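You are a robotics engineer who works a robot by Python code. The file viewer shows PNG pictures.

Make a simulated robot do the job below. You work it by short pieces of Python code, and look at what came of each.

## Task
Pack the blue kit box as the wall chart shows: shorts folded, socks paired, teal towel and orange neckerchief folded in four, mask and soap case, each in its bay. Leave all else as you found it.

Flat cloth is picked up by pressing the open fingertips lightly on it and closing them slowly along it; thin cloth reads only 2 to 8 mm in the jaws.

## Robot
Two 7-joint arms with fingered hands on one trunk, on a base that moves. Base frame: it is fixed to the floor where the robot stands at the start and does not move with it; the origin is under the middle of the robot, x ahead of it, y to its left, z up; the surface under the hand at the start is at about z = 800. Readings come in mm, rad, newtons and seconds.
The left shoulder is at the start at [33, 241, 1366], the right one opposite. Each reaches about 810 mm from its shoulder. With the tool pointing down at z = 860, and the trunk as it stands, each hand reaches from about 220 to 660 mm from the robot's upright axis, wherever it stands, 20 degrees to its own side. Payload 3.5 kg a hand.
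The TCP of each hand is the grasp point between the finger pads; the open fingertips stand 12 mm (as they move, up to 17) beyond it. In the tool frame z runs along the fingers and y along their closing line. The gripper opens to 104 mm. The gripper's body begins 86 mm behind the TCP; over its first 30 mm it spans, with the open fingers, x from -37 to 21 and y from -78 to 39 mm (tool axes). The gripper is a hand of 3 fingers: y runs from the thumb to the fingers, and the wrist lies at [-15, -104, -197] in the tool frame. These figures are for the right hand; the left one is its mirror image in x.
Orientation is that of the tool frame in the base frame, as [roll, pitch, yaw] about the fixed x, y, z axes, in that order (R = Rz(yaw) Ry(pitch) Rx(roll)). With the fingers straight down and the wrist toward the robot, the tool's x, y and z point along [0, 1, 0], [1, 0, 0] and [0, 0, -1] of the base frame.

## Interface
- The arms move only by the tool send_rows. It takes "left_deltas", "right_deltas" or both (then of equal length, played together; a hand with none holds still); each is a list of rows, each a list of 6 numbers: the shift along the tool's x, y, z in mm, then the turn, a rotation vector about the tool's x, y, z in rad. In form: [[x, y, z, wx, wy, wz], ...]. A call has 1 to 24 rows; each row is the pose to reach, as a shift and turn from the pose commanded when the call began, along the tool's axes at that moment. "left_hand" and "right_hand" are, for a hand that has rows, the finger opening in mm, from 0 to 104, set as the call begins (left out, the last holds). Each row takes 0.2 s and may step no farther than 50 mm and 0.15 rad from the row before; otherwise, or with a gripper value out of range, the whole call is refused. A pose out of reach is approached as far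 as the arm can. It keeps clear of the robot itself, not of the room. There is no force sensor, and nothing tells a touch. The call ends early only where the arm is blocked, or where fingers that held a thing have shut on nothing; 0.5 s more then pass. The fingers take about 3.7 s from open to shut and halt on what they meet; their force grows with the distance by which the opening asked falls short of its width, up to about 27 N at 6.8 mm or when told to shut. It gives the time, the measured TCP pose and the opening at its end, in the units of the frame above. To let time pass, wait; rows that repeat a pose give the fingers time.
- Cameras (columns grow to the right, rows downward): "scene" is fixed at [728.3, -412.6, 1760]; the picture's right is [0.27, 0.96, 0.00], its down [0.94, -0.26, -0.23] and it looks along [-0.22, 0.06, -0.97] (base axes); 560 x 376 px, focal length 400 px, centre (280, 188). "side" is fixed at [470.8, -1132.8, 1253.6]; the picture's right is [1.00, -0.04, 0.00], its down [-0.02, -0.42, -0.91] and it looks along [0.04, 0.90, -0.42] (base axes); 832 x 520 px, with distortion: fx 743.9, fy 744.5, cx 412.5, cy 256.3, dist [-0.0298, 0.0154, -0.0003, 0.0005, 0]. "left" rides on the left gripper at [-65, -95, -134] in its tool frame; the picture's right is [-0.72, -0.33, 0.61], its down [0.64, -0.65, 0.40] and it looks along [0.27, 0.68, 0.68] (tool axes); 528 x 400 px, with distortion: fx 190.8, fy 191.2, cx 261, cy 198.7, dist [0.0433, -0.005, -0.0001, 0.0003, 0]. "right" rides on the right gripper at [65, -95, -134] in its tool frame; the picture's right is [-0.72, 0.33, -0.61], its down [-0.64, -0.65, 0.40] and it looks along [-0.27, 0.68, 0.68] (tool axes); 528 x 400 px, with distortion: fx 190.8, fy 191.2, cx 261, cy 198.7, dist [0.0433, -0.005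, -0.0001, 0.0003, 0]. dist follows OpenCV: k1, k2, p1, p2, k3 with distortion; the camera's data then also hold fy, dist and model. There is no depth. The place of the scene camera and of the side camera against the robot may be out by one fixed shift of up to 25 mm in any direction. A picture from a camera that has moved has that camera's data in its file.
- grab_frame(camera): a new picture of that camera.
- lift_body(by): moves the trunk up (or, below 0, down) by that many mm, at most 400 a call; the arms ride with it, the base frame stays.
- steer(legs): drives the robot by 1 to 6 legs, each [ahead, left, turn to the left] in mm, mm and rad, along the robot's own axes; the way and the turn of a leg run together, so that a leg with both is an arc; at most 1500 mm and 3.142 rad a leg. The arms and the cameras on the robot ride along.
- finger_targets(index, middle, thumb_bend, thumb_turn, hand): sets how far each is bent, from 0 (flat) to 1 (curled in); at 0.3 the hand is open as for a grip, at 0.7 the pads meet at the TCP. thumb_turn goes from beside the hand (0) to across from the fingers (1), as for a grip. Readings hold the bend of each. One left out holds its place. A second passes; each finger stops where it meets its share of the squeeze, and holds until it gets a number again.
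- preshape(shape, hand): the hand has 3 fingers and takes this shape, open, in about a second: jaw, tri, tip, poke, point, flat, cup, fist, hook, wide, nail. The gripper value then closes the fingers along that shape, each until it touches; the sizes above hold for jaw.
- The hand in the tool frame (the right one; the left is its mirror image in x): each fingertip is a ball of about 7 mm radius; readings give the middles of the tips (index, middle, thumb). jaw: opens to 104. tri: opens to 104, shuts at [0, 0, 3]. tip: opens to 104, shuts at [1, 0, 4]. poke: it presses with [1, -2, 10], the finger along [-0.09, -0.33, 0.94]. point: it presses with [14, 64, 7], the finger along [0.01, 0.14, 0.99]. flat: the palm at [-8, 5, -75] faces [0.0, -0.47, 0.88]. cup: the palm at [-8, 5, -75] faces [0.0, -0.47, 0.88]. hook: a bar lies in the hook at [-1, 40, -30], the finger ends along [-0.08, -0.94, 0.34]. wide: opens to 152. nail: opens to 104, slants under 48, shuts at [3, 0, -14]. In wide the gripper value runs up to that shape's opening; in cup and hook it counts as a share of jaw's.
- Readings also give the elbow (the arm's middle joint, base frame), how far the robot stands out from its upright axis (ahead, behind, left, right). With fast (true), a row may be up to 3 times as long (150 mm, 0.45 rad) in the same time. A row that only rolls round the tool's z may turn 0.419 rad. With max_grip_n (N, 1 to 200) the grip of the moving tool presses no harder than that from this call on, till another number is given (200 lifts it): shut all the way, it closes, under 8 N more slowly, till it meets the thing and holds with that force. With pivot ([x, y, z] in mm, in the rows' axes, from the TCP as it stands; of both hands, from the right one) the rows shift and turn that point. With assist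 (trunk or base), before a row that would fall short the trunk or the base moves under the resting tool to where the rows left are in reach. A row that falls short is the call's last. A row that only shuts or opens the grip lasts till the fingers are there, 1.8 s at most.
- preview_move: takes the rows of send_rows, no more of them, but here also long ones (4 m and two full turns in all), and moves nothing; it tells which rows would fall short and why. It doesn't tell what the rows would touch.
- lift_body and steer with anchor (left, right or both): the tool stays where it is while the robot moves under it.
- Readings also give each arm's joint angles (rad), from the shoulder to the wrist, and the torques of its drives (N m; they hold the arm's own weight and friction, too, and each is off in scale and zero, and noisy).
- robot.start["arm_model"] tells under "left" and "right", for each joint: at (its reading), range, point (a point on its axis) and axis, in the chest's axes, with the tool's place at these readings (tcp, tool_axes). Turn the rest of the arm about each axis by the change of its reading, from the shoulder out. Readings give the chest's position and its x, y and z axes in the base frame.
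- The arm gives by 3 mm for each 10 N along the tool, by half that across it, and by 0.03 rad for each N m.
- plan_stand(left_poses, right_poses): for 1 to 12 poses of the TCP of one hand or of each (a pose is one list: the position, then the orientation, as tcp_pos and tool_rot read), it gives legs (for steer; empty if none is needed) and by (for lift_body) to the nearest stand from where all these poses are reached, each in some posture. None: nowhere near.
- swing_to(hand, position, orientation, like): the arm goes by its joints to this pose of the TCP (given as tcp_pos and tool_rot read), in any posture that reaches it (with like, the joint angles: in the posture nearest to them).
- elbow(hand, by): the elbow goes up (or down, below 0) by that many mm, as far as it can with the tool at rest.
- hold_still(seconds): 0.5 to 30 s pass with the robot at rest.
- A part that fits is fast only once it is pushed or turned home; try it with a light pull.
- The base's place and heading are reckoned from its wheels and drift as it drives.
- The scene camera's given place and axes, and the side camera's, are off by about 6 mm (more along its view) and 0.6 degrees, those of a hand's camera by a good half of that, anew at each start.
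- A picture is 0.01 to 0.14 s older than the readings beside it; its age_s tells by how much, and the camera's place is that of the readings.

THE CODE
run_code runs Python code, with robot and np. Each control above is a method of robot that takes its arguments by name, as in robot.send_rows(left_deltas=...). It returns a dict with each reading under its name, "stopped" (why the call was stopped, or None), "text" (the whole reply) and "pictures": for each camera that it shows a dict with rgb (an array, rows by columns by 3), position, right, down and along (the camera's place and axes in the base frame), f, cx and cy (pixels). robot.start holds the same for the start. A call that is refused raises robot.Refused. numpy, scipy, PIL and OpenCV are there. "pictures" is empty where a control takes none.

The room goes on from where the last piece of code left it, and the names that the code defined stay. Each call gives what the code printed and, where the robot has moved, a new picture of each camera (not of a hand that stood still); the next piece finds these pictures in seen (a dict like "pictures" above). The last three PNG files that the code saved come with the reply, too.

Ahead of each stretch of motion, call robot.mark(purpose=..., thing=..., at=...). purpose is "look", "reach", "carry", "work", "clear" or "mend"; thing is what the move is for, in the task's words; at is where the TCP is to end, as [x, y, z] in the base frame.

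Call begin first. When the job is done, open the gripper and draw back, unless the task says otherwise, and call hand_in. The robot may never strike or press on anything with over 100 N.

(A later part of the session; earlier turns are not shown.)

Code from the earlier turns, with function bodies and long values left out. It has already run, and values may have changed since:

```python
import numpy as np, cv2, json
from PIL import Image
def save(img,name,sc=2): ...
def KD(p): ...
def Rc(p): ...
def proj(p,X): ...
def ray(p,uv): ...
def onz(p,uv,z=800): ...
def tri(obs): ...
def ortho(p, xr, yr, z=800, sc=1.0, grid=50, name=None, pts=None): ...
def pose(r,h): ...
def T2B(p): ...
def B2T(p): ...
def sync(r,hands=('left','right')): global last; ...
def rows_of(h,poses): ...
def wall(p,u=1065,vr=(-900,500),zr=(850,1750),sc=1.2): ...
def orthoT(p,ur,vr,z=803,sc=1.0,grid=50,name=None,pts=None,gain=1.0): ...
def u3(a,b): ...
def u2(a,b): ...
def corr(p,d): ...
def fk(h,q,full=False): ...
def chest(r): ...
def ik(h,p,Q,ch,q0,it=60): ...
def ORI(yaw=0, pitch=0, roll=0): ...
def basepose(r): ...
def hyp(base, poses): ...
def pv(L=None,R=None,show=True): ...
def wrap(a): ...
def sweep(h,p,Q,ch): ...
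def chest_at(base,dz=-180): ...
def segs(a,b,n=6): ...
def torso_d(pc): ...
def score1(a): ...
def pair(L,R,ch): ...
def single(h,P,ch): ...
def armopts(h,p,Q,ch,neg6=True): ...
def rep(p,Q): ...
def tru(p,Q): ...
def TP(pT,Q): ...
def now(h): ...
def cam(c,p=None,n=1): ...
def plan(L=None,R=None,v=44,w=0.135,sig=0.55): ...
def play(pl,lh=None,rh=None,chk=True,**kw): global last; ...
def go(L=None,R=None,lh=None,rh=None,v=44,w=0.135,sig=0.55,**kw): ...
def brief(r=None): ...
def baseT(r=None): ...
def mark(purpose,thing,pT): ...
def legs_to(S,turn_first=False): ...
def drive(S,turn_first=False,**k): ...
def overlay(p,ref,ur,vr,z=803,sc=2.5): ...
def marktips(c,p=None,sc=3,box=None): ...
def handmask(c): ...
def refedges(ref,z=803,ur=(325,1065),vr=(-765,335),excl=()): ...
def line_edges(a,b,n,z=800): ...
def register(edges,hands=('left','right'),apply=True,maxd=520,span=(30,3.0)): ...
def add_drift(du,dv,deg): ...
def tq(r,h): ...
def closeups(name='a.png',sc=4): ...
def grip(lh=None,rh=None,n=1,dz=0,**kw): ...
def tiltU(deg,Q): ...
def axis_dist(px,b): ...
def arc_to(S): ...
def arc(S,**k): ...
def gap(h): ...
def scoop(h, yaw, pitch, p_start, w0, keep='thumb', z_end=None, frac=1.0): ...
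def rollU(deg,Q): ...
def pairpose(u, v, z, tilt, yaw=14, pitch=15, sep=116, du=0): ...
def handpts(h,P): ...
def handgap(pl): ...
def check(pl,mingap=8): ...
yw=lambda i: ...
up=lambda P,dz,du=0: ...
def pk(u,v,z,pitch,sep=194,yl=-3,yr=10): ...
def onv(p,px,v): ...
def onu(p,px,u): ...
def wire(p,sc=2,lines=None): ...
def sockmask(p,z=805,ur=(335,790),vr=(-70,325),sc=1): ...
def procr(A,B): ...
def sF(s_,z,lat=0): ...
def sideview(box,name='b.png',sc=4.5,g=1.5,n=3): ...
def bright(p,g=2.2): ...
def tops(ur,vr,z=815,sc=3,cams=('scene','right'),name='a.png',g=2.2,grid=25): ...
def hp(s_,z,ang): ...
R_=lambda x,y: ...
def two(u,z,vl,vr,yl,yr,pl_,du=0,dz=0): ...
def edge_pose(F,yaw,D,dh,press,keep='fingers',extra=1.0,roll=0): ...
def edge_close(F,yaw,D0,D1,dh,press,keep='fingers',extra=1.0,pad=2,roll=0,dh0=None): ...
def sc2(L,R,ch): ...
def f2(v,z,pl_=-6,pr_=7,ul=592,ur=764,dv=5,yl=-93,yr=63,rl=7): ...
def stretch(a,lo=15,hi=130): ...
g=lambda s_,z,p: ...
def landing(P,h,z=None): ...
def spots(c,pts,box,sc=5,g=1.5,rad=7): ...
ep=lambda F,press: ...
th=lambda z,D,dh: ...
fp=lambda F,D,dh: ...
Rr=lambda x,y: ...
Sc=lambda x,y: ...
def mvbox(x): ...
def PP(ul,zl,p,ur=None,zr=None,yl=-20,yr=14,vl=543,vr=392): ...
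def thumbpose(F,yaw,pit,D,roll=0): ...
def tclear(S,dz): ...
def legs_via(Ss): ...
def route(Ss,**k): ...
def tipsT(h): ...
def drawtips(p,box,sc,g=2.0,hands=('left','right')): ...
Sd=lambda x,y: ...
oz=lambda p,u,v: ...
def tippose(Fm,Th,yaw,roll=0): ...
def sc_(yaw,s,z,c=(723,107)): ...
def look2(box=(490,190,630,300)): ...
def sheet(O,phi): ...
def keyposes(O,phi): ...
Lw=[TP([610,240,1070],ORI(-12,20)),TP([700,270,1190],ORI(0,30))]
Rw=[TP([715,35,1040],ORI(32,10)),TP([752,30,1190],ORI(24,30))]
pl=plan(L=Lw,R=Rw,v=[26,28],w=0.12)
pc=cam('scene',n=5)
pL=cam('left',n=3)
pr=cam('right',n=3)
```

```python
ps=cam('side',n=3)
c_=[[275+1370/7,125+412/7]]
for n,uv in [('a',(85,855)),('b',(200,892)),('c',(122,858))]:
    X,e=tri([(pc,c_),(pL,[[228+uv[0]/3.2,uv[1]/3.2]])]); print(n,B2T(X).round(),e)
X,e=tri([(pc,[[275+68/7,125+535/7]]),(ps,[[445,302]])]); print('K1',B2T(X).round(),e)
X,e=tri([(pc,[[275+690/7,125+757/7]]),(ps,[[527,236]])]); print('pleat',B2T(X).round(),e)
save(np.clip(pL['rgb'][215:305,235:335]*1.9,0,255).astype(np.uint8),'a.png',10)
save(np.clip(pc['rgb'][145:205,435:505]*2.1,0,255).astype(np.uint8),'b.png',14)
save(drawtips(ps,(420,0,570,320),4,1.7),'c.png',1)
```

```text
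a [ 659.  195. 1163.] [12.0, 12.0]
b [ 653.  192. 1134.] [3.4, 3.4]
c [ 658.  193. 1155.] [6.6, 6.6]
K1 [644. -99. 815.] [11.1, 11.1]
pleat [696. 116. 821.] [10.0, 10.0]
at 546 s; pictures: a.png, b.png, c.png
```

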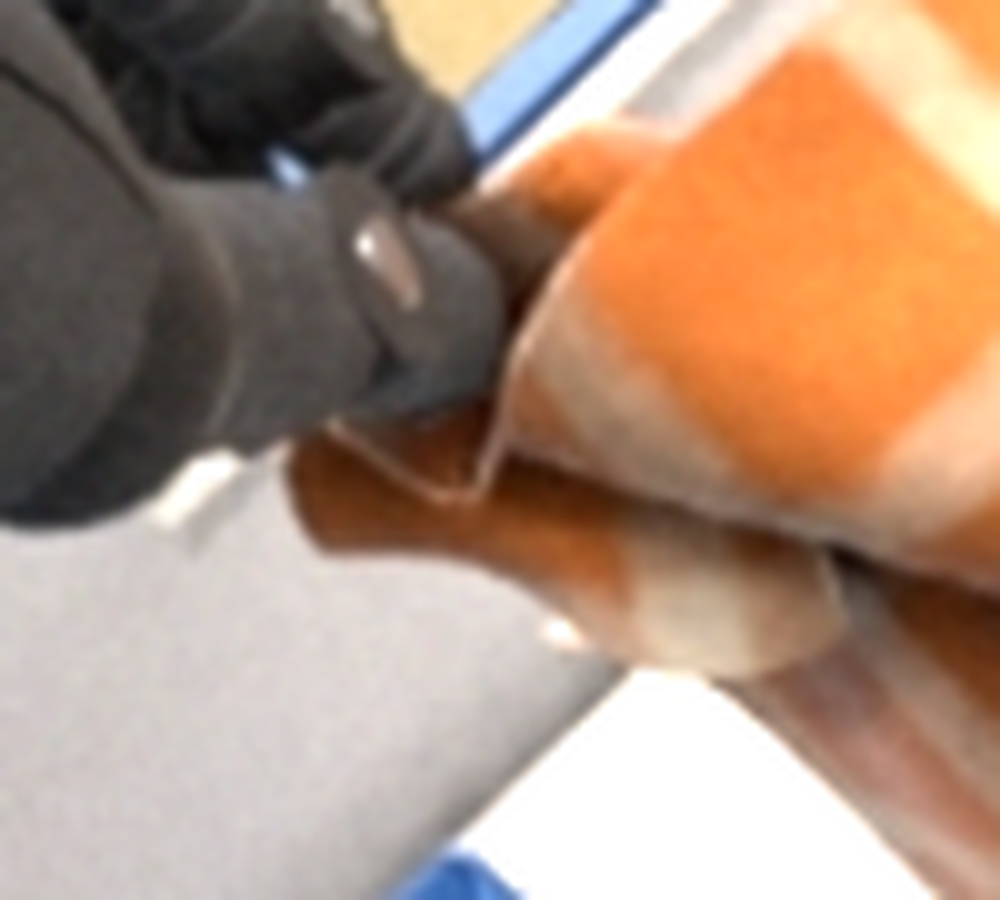

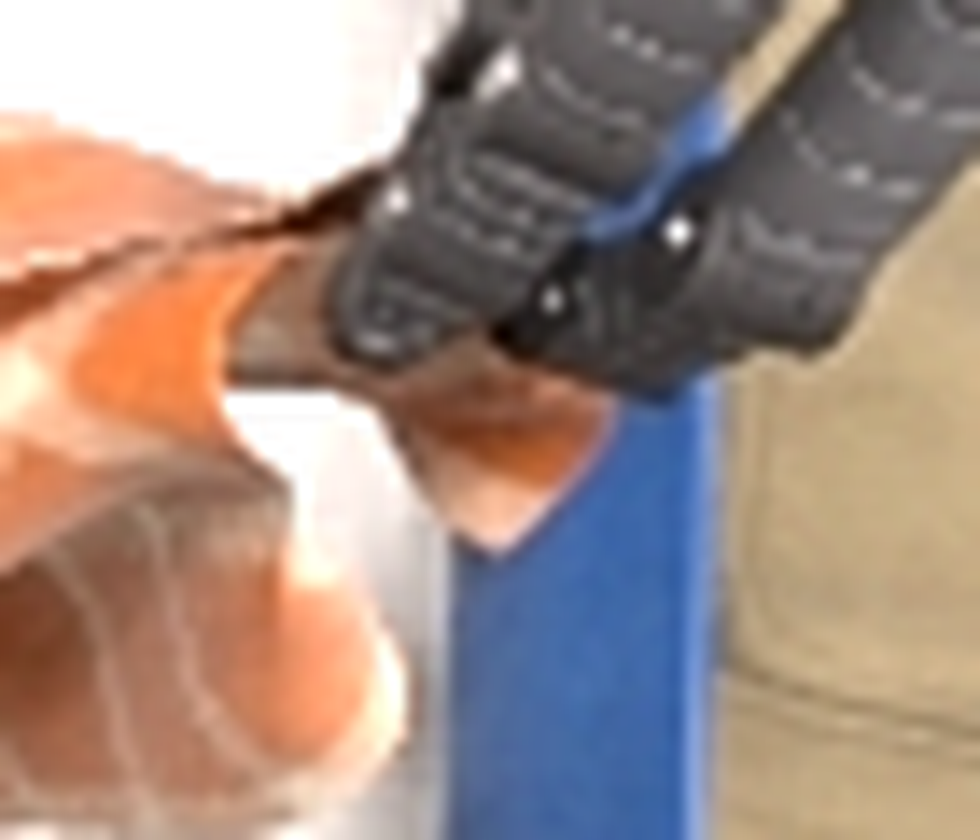

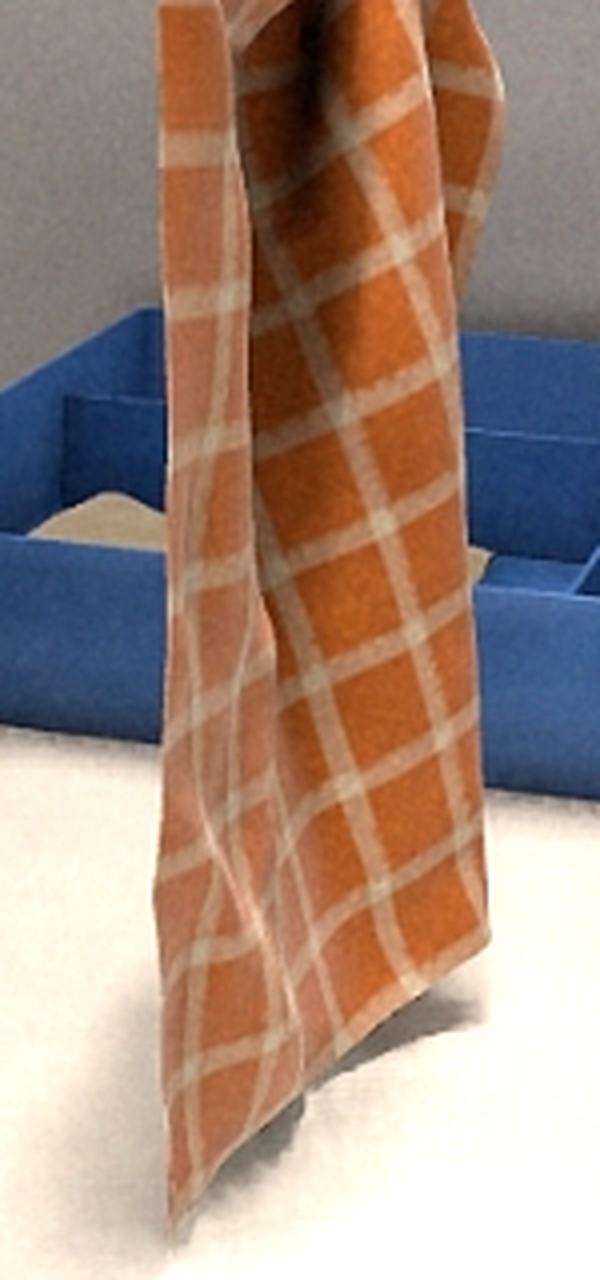

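```python
W=[(TP([790,185,1200],ORI(-12,30)),TP([790,-60,1200],ORI(12,30))),
   (TP([735,185,1160],ORI(-12,28)),TP([735,-60,1160],ORI(12,28))),
   (TP([500,180,895],ORI(-14,14)),TP([500,-65,895],ORI(12,14))),
   (TP([455,130,826],ORI(-16,8)),TP([455,-115,850],ORI(12,10)))]
pl=plan(L=[w[0] for w in W],R=[w[1] for w in W],v=[34,26,32,18]); print(len(pl['left']),handgap(pl).min().round(),check(pl))
mark('mend','orange neckerchief',[455,130,826])
play(pl); brief(); print(gap('left'),gap('right'))
tops((400,880),(-190,330),z=803,sc=1.7,cams=('scene','left'),name='a.png',g=1.5)
```

```text
25 135.0 True
t 552.3 stopped None
  left T [454.6 129.4 826.3] w 0.0 err [-0.4 -0.6  0.3] 0.007 tipz [815.5 815.8 813.8] q [ 0.35  0.31 -1.    1.91 -0.18 -1.22  0.83] elbow [187. 418. 975.]
  right T [ 454.8 -115.5  850.2] w 0.6 err [-0.2 -0.5  0.2] 0.005 tipz [840.1 841.9 842.6] q [ 0.22  0.97 -0.79  2.17  0.07 -0.92  0.98] elbow [ 144. -369. 1073.]
  base [ 47.4 106.6   0.5] chest z 1257.9
[-0.2  0.6 13.1  7.8] [-3.4 -0.7  2.7  9.7]
at 553 s; pictures: scene, right, left, side, a.png
```

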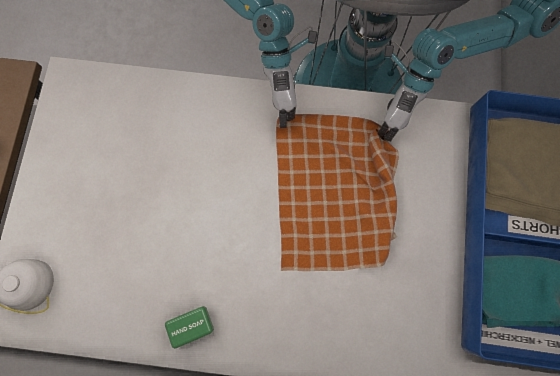

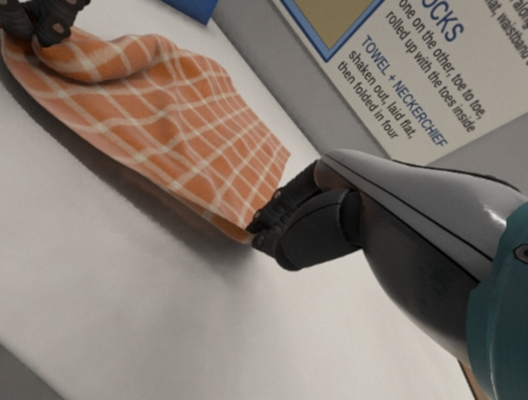

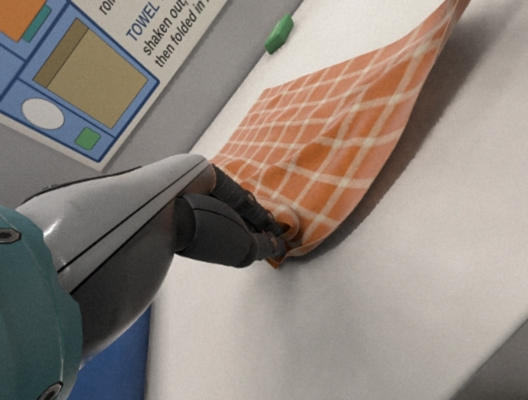

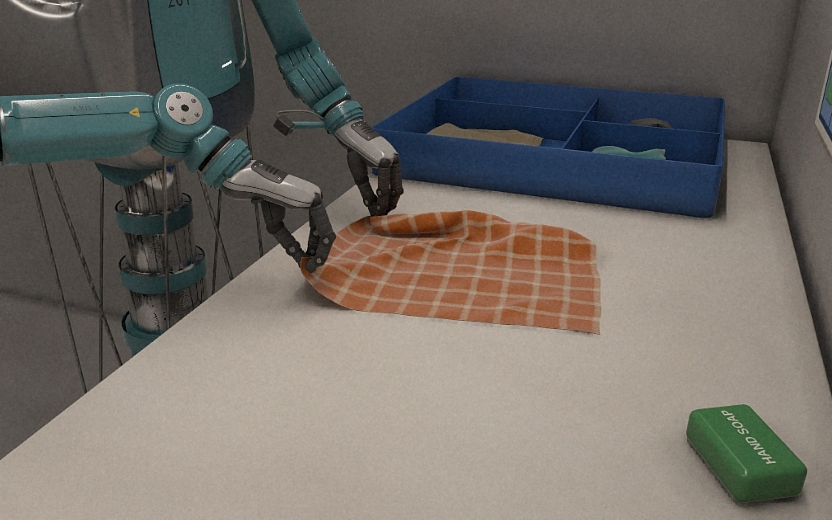

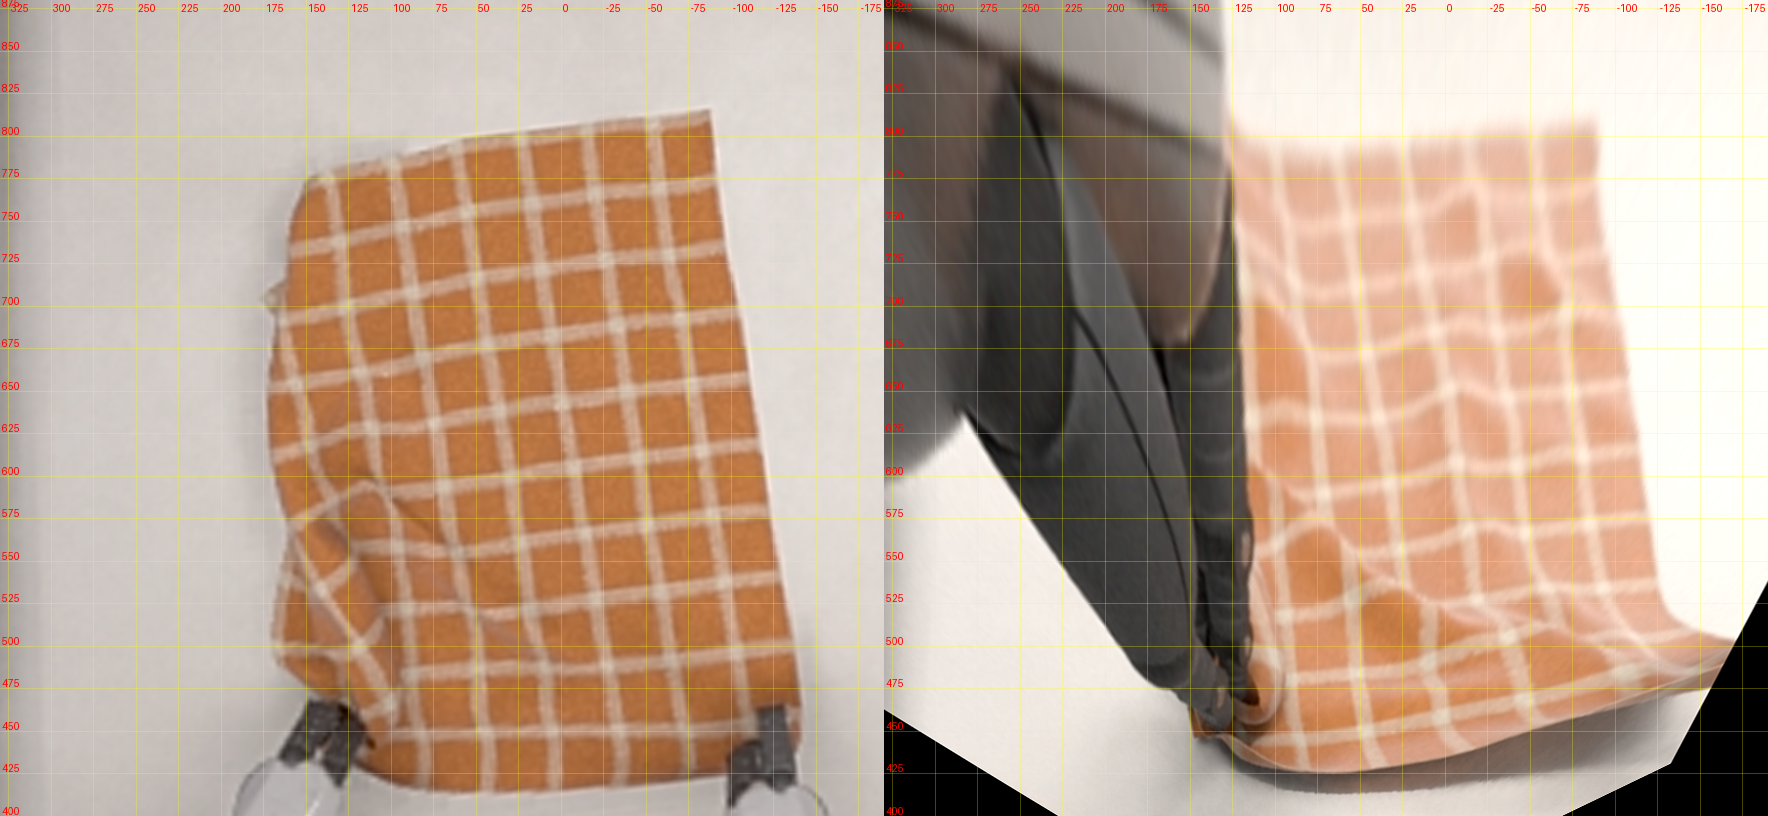

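```python
print(brief())
```

```text
t 552.3 stopped None
  left T [454.6 129.4 826.3] w 0.0 err [-0.4 -0.6  0.3] 0.007 tipz [815.5 815.8 813.8] q [ 0.35  0.31 -1.    1.91 -0.18 -1.22  0.83] elbow [187. 418. 975.]
  right T [ 454.8 -115.5  850.2] w 0.6 err [-0.2 -0.5  0.2] 0.005 tipz [840.1 841.9 842.6] q [ 0.22  0.97 -0.79  2.17  0.07 -0.92  0.98] elbow [ 144. -369. 1073.]
  base [ 47.4 106.6   0.5] chest z 1257.9
None
at 553 s; pictures: none, as the robot has not moved
```

```python
tops((350,850),(-160,340),z=803,sc=1.6,cams=('scene','left'),name='a.png')
closeups('b.png',3)
save(bright(cam('side',n=3),1.5)['rgb'],'c.png',1.5)
```

```text
at 553 s; pictures: a.png, b.png, c.png
```

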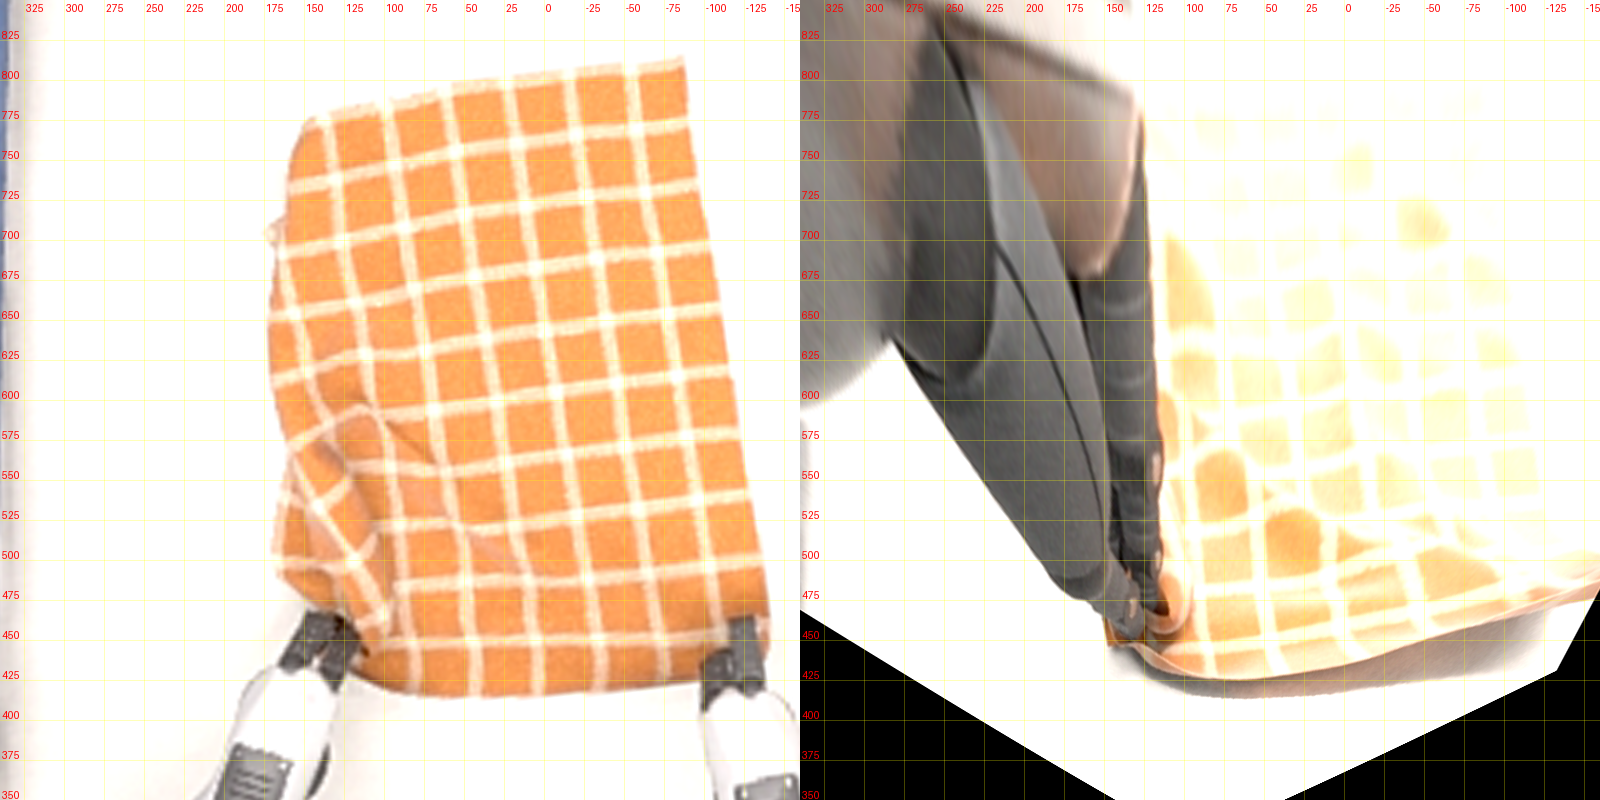

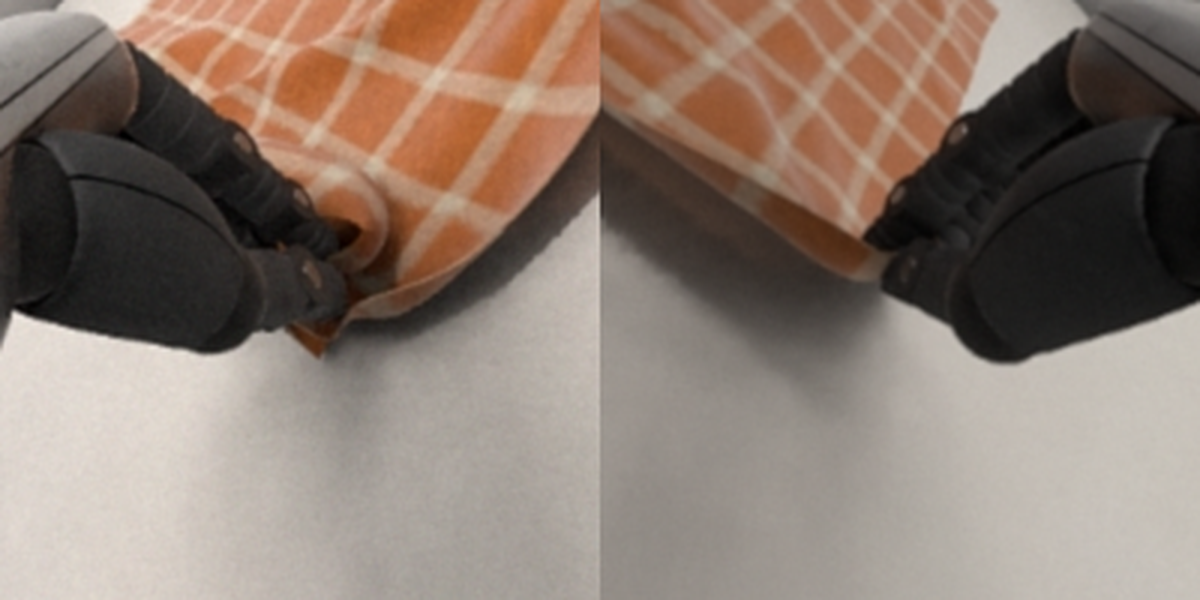

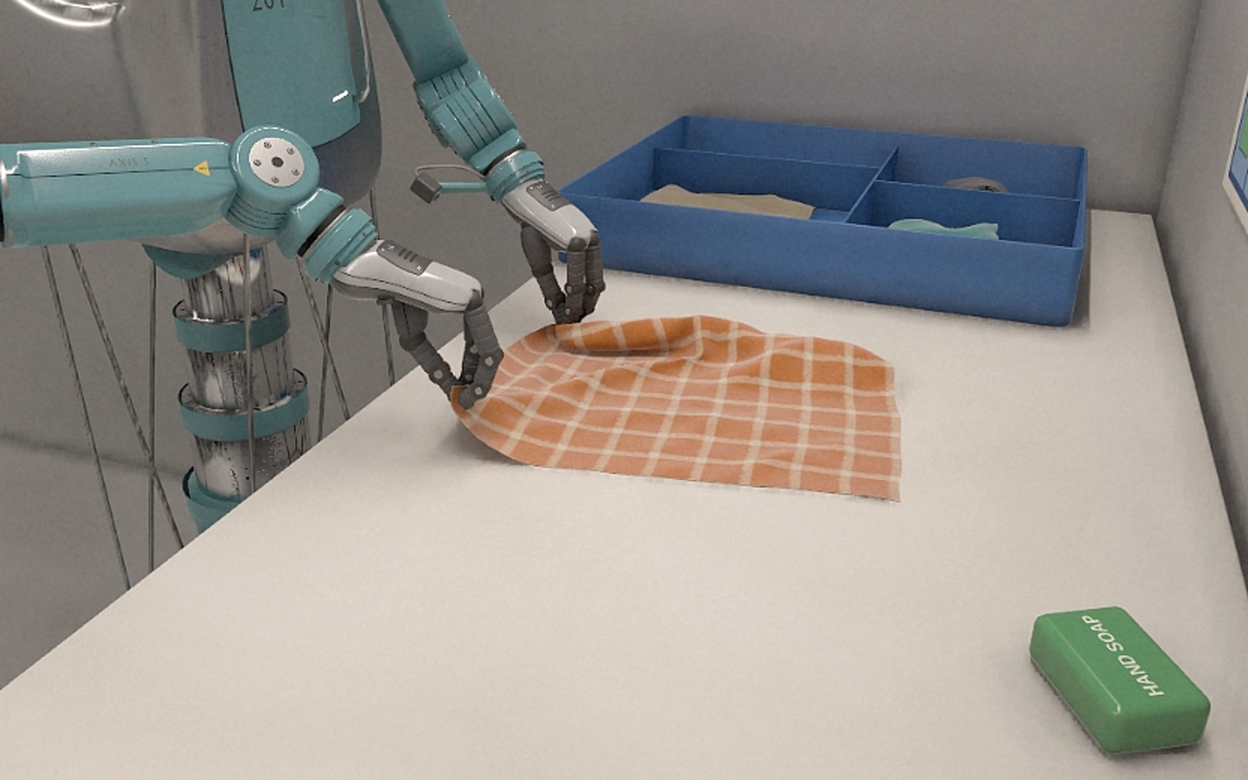

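```python
pL=cam('left',n=6); save(np.clip(pL['rgb'][130:300,210:400]*1.5,0,255).astype(np.uint8),'a.png',6)
pS=cam('scene',n=6)
Image.fromarray(np.array(orthoT(pS,(400,800),(40,240),812,3.5,25,gain=1.0))).save('b.png')
sideview((330,170,620,290),'c.png',5,1.3,6)
```

```text
at 553 s; pictures: a.png, b.png, c.png
```

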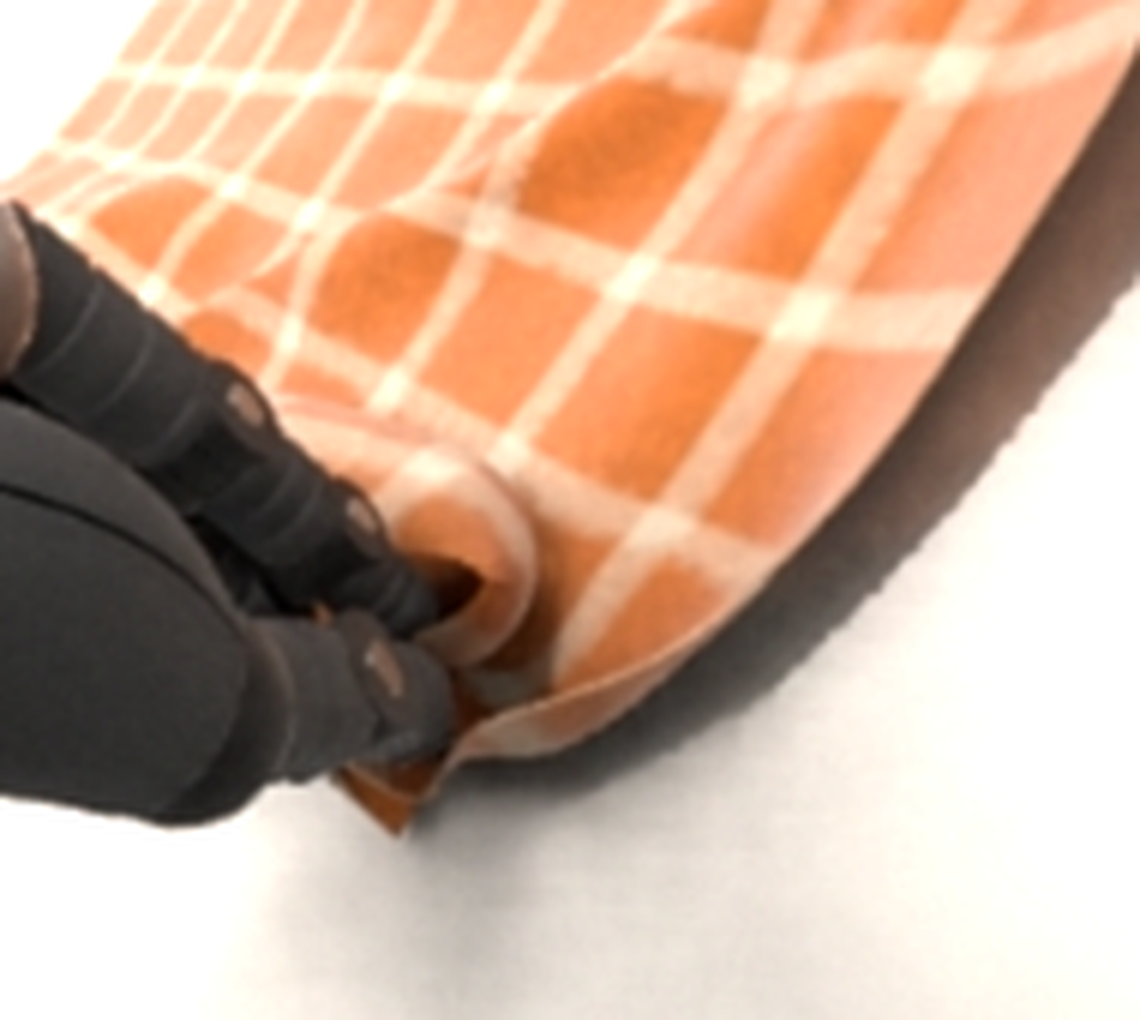

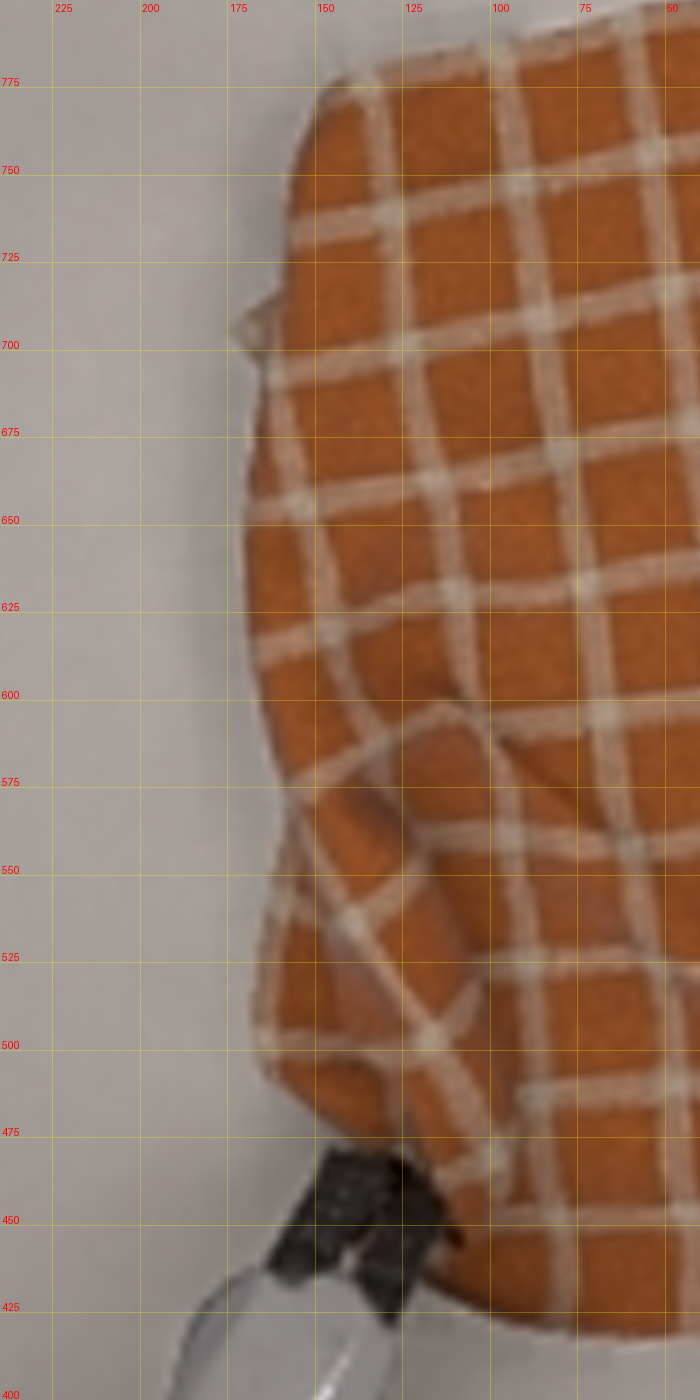

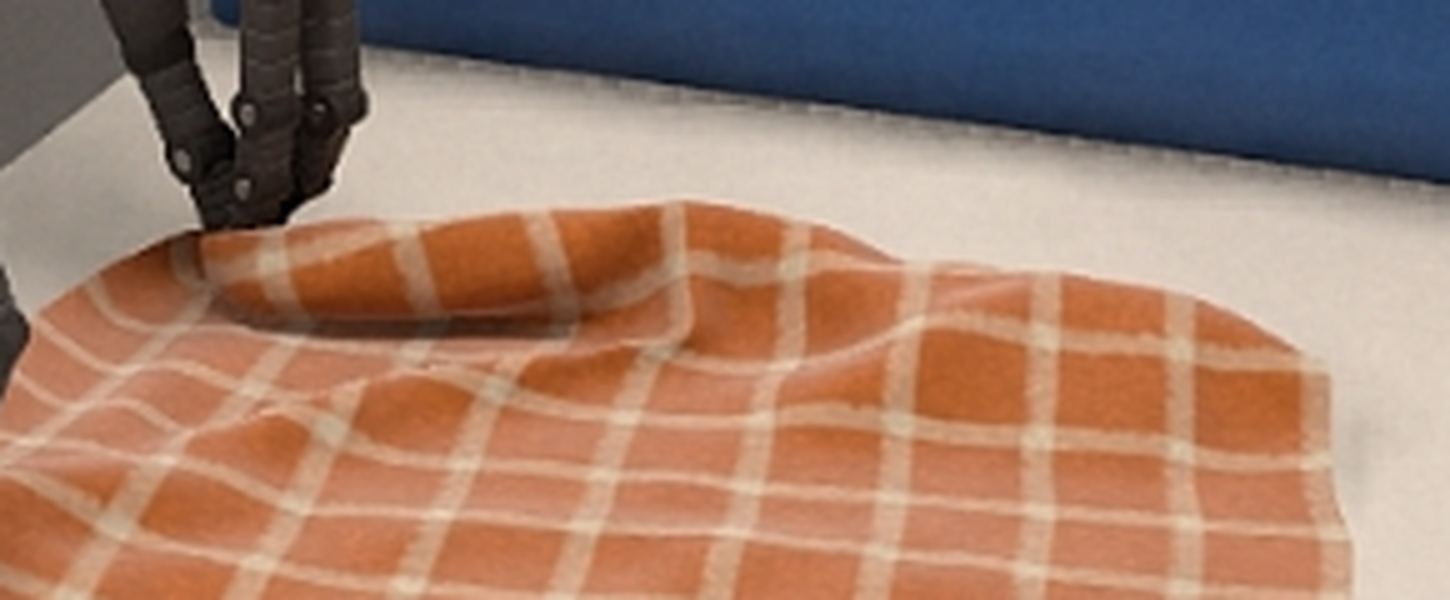

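```python
mark('mend','orange neckerchief',[455,140,880])
r=go(L=[TP([455,138,880],ORI(-16,8))],v=30)
brief(); print(gap('left'),gap('right'))
pL=cam('left',n=4); save(np.clip(pL['rgb'][130:330,190:400]*1.3,0,255).astype(np.uint8),'a.png',5)
pS=cam('scene',n=4)
Image.fromarray(np.array(orthoT(pS,(400,800),(40,240),812,3,25,gain=1.0))).save('b.png')
sideview((300,130,620,300),'c.png',4.5,1.3,4)
```

```text
t 553.7 stopped None
  left T [454.4 138.  880.4] w 0.0 err [-0.6  0.   0.4] 0.007 tipz [869.6 869.9 867.9] q [ 0.39  0.32 -0.96  2.08 -0.1  -1.39  0.77] elbow [200. 422. 980.]
  right T [ 454.8 -115.2  850.3] w 0.3 err [-0.2 -0.2  0.3] 0.006 tipz [840.2 842.  842.7] q [ 0.22  0.97 -0.79  2.17  0.07 -0.92  0.98] elbow [ 145. -369. 1073.]
  base [ 47.4 106.6   0.5] chest z 1257.9
[-0.2  0.6 13.1  7.8] [-3.4 -0.7  2.7  9.7]
at 554 s; pictures: scene, left, side, a.png, b.png, c.png
```

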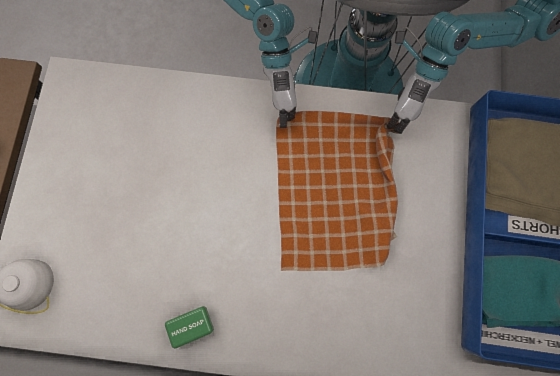

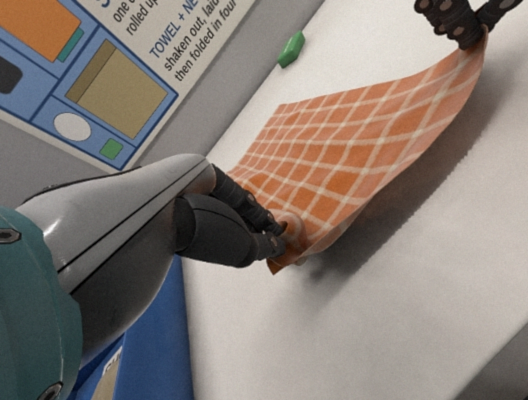

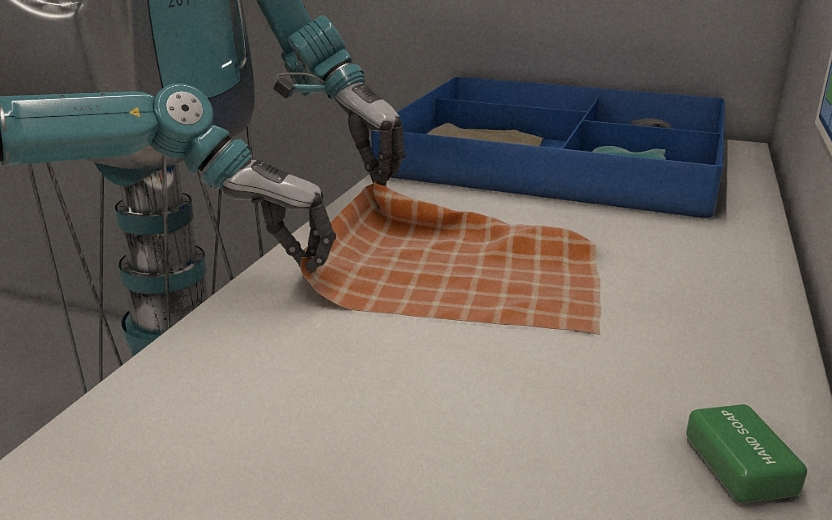

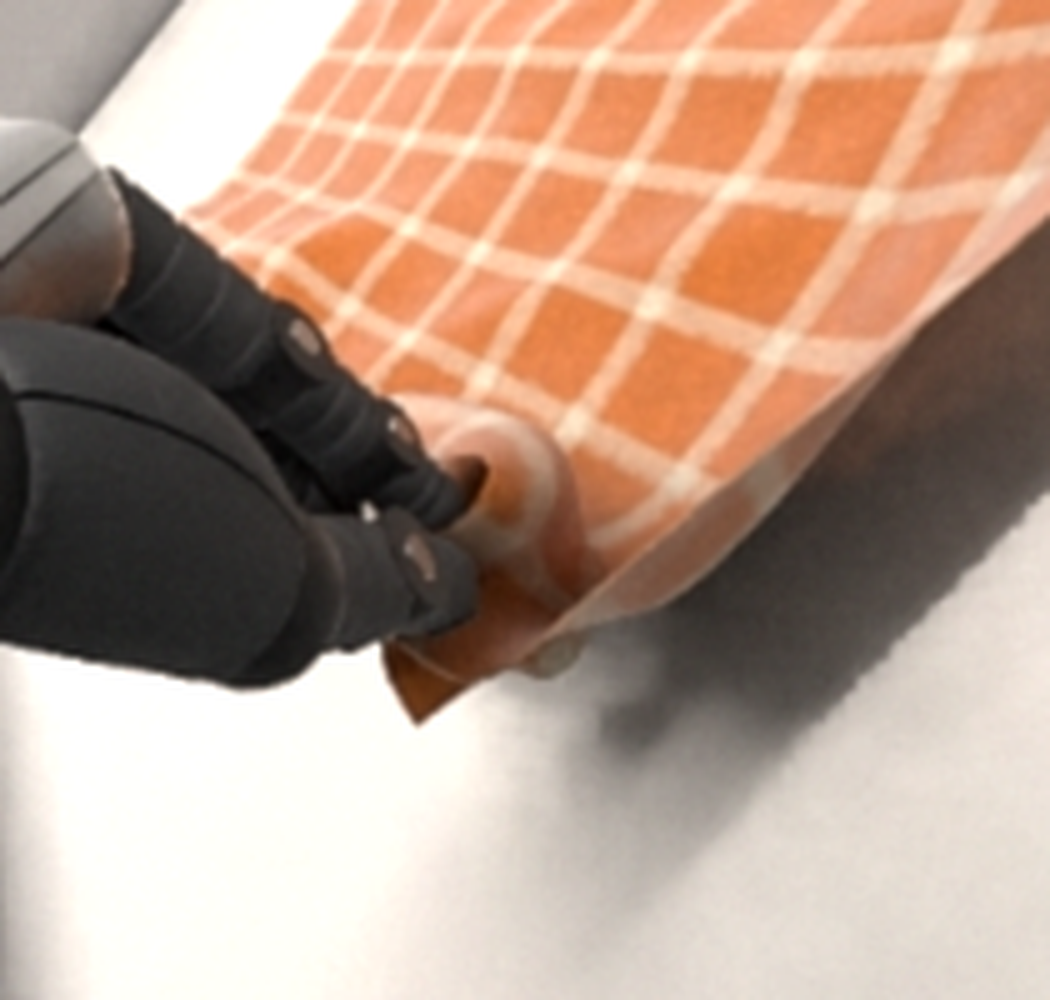

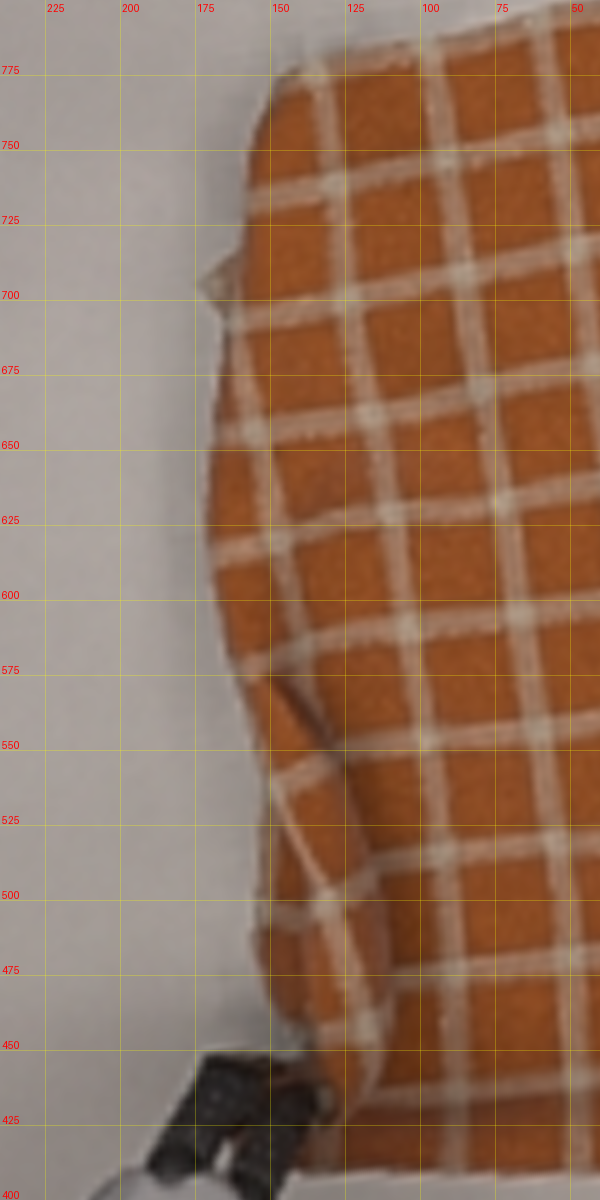

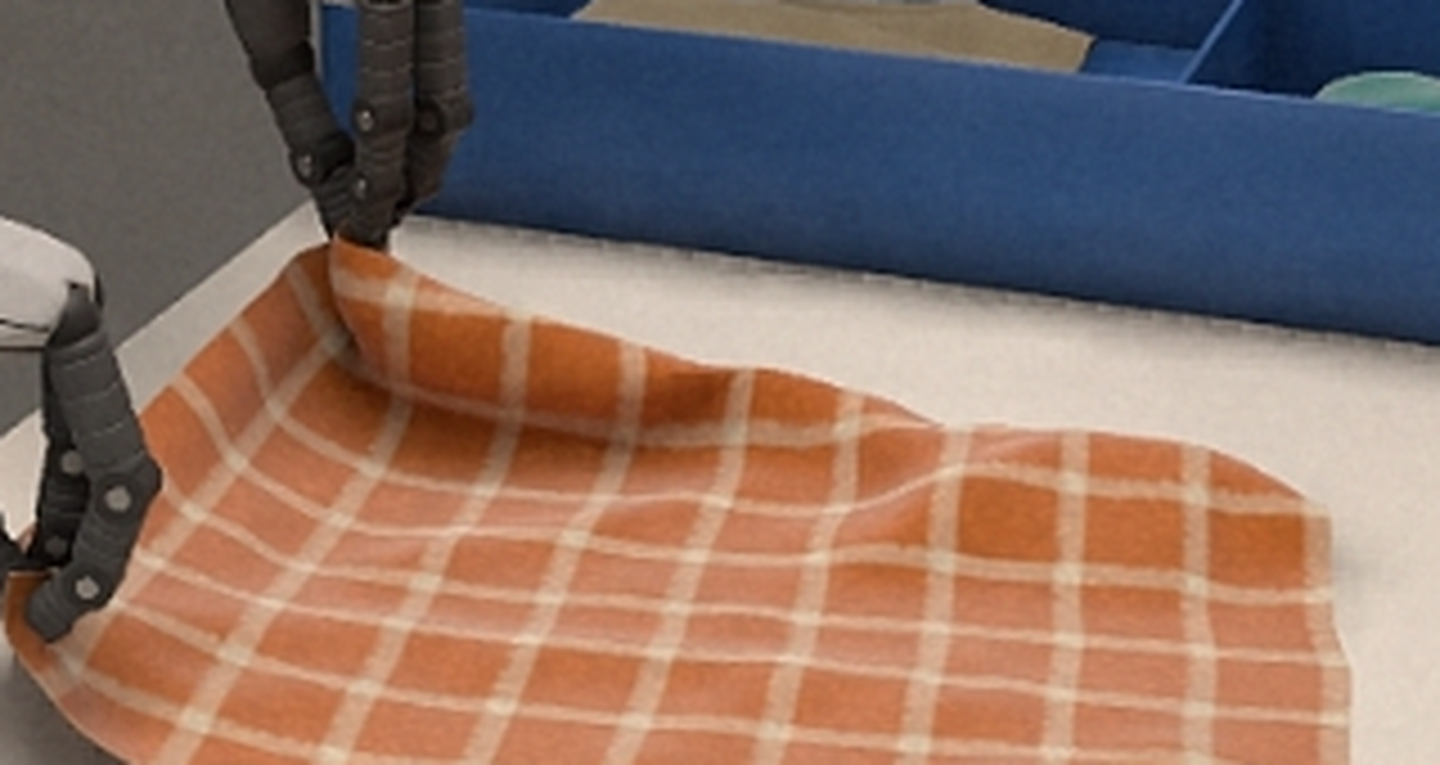

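```python
print(B2T(onz(pL,np.array([[300,261]]),812)),B2T(onz(pL,np.array([[314,276]]),801)))
Ls=[TP([452,124,852],ORI(-16,8)),TP([449,75,834],ORI(-18,8)),TP([446,5,824],ORI(-20,8))]
Rs=[TP([452,-127,846],ORI(12,10)),TP([449,-175,840],ORI(10,10)),TP([446,-244,836],ORI(8,10))]
pl=plan(Ls,Rs,v=24); print(check(pl),handgap(pl).round())
mark('mend','orange neckerchief',[446,5,824])
play(pl); brief(); print(gap('left'),gap('right'))
pL=cam('left',n=4); save(np.clip(pL['rgb'][130:330,170:400]*1.3,0,255).astype(np.uint8),'a.png',4)
pS=cam('scene',n=4)
Image.fromarray(np.array(orthoT(pS,(380,820),(-60,200),808,2.5,25,gain=1.0))).save('b.png')
sideview((300,150,620,330),'c.png',4,1.3,4)
```

```text
[[462.74357518 142.62114196 812.        ]] [[445.51304406 144.27130075 801.        ]]
True [144. 141. 140. 139. 139. 139. 139. 139.]
t 556.1 stopped None
  left T [445.9   5.2 824. ] w 0.0 err [-0.1  0.2  0. ] 0.004 tipz [813.2 813.5 811.6] q [ 0.42 -0.03 -1.12  1.61 -0.28 -1.22  0.85] elbow [207. 315. 976.]
  right T [ 445.8 -243.9  836.3] w 0.3 err [-0.2  0.1  0.3] 0.004 tipz [826.2 828.  828.7] q [ 0.    1.29 -0.65  2.03  0.04 -0.53  1.22] elbow [ 115. -417. 1155.]
  base [ 47.3 106.7   0.5] chest z 1258.2
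[-0.2  0.6 13.1  7.8] [-3.4 -0.7  2.7  9.7]
at 556 s; pictures: scene, right, left, side, a.png, b.png, c.png
```

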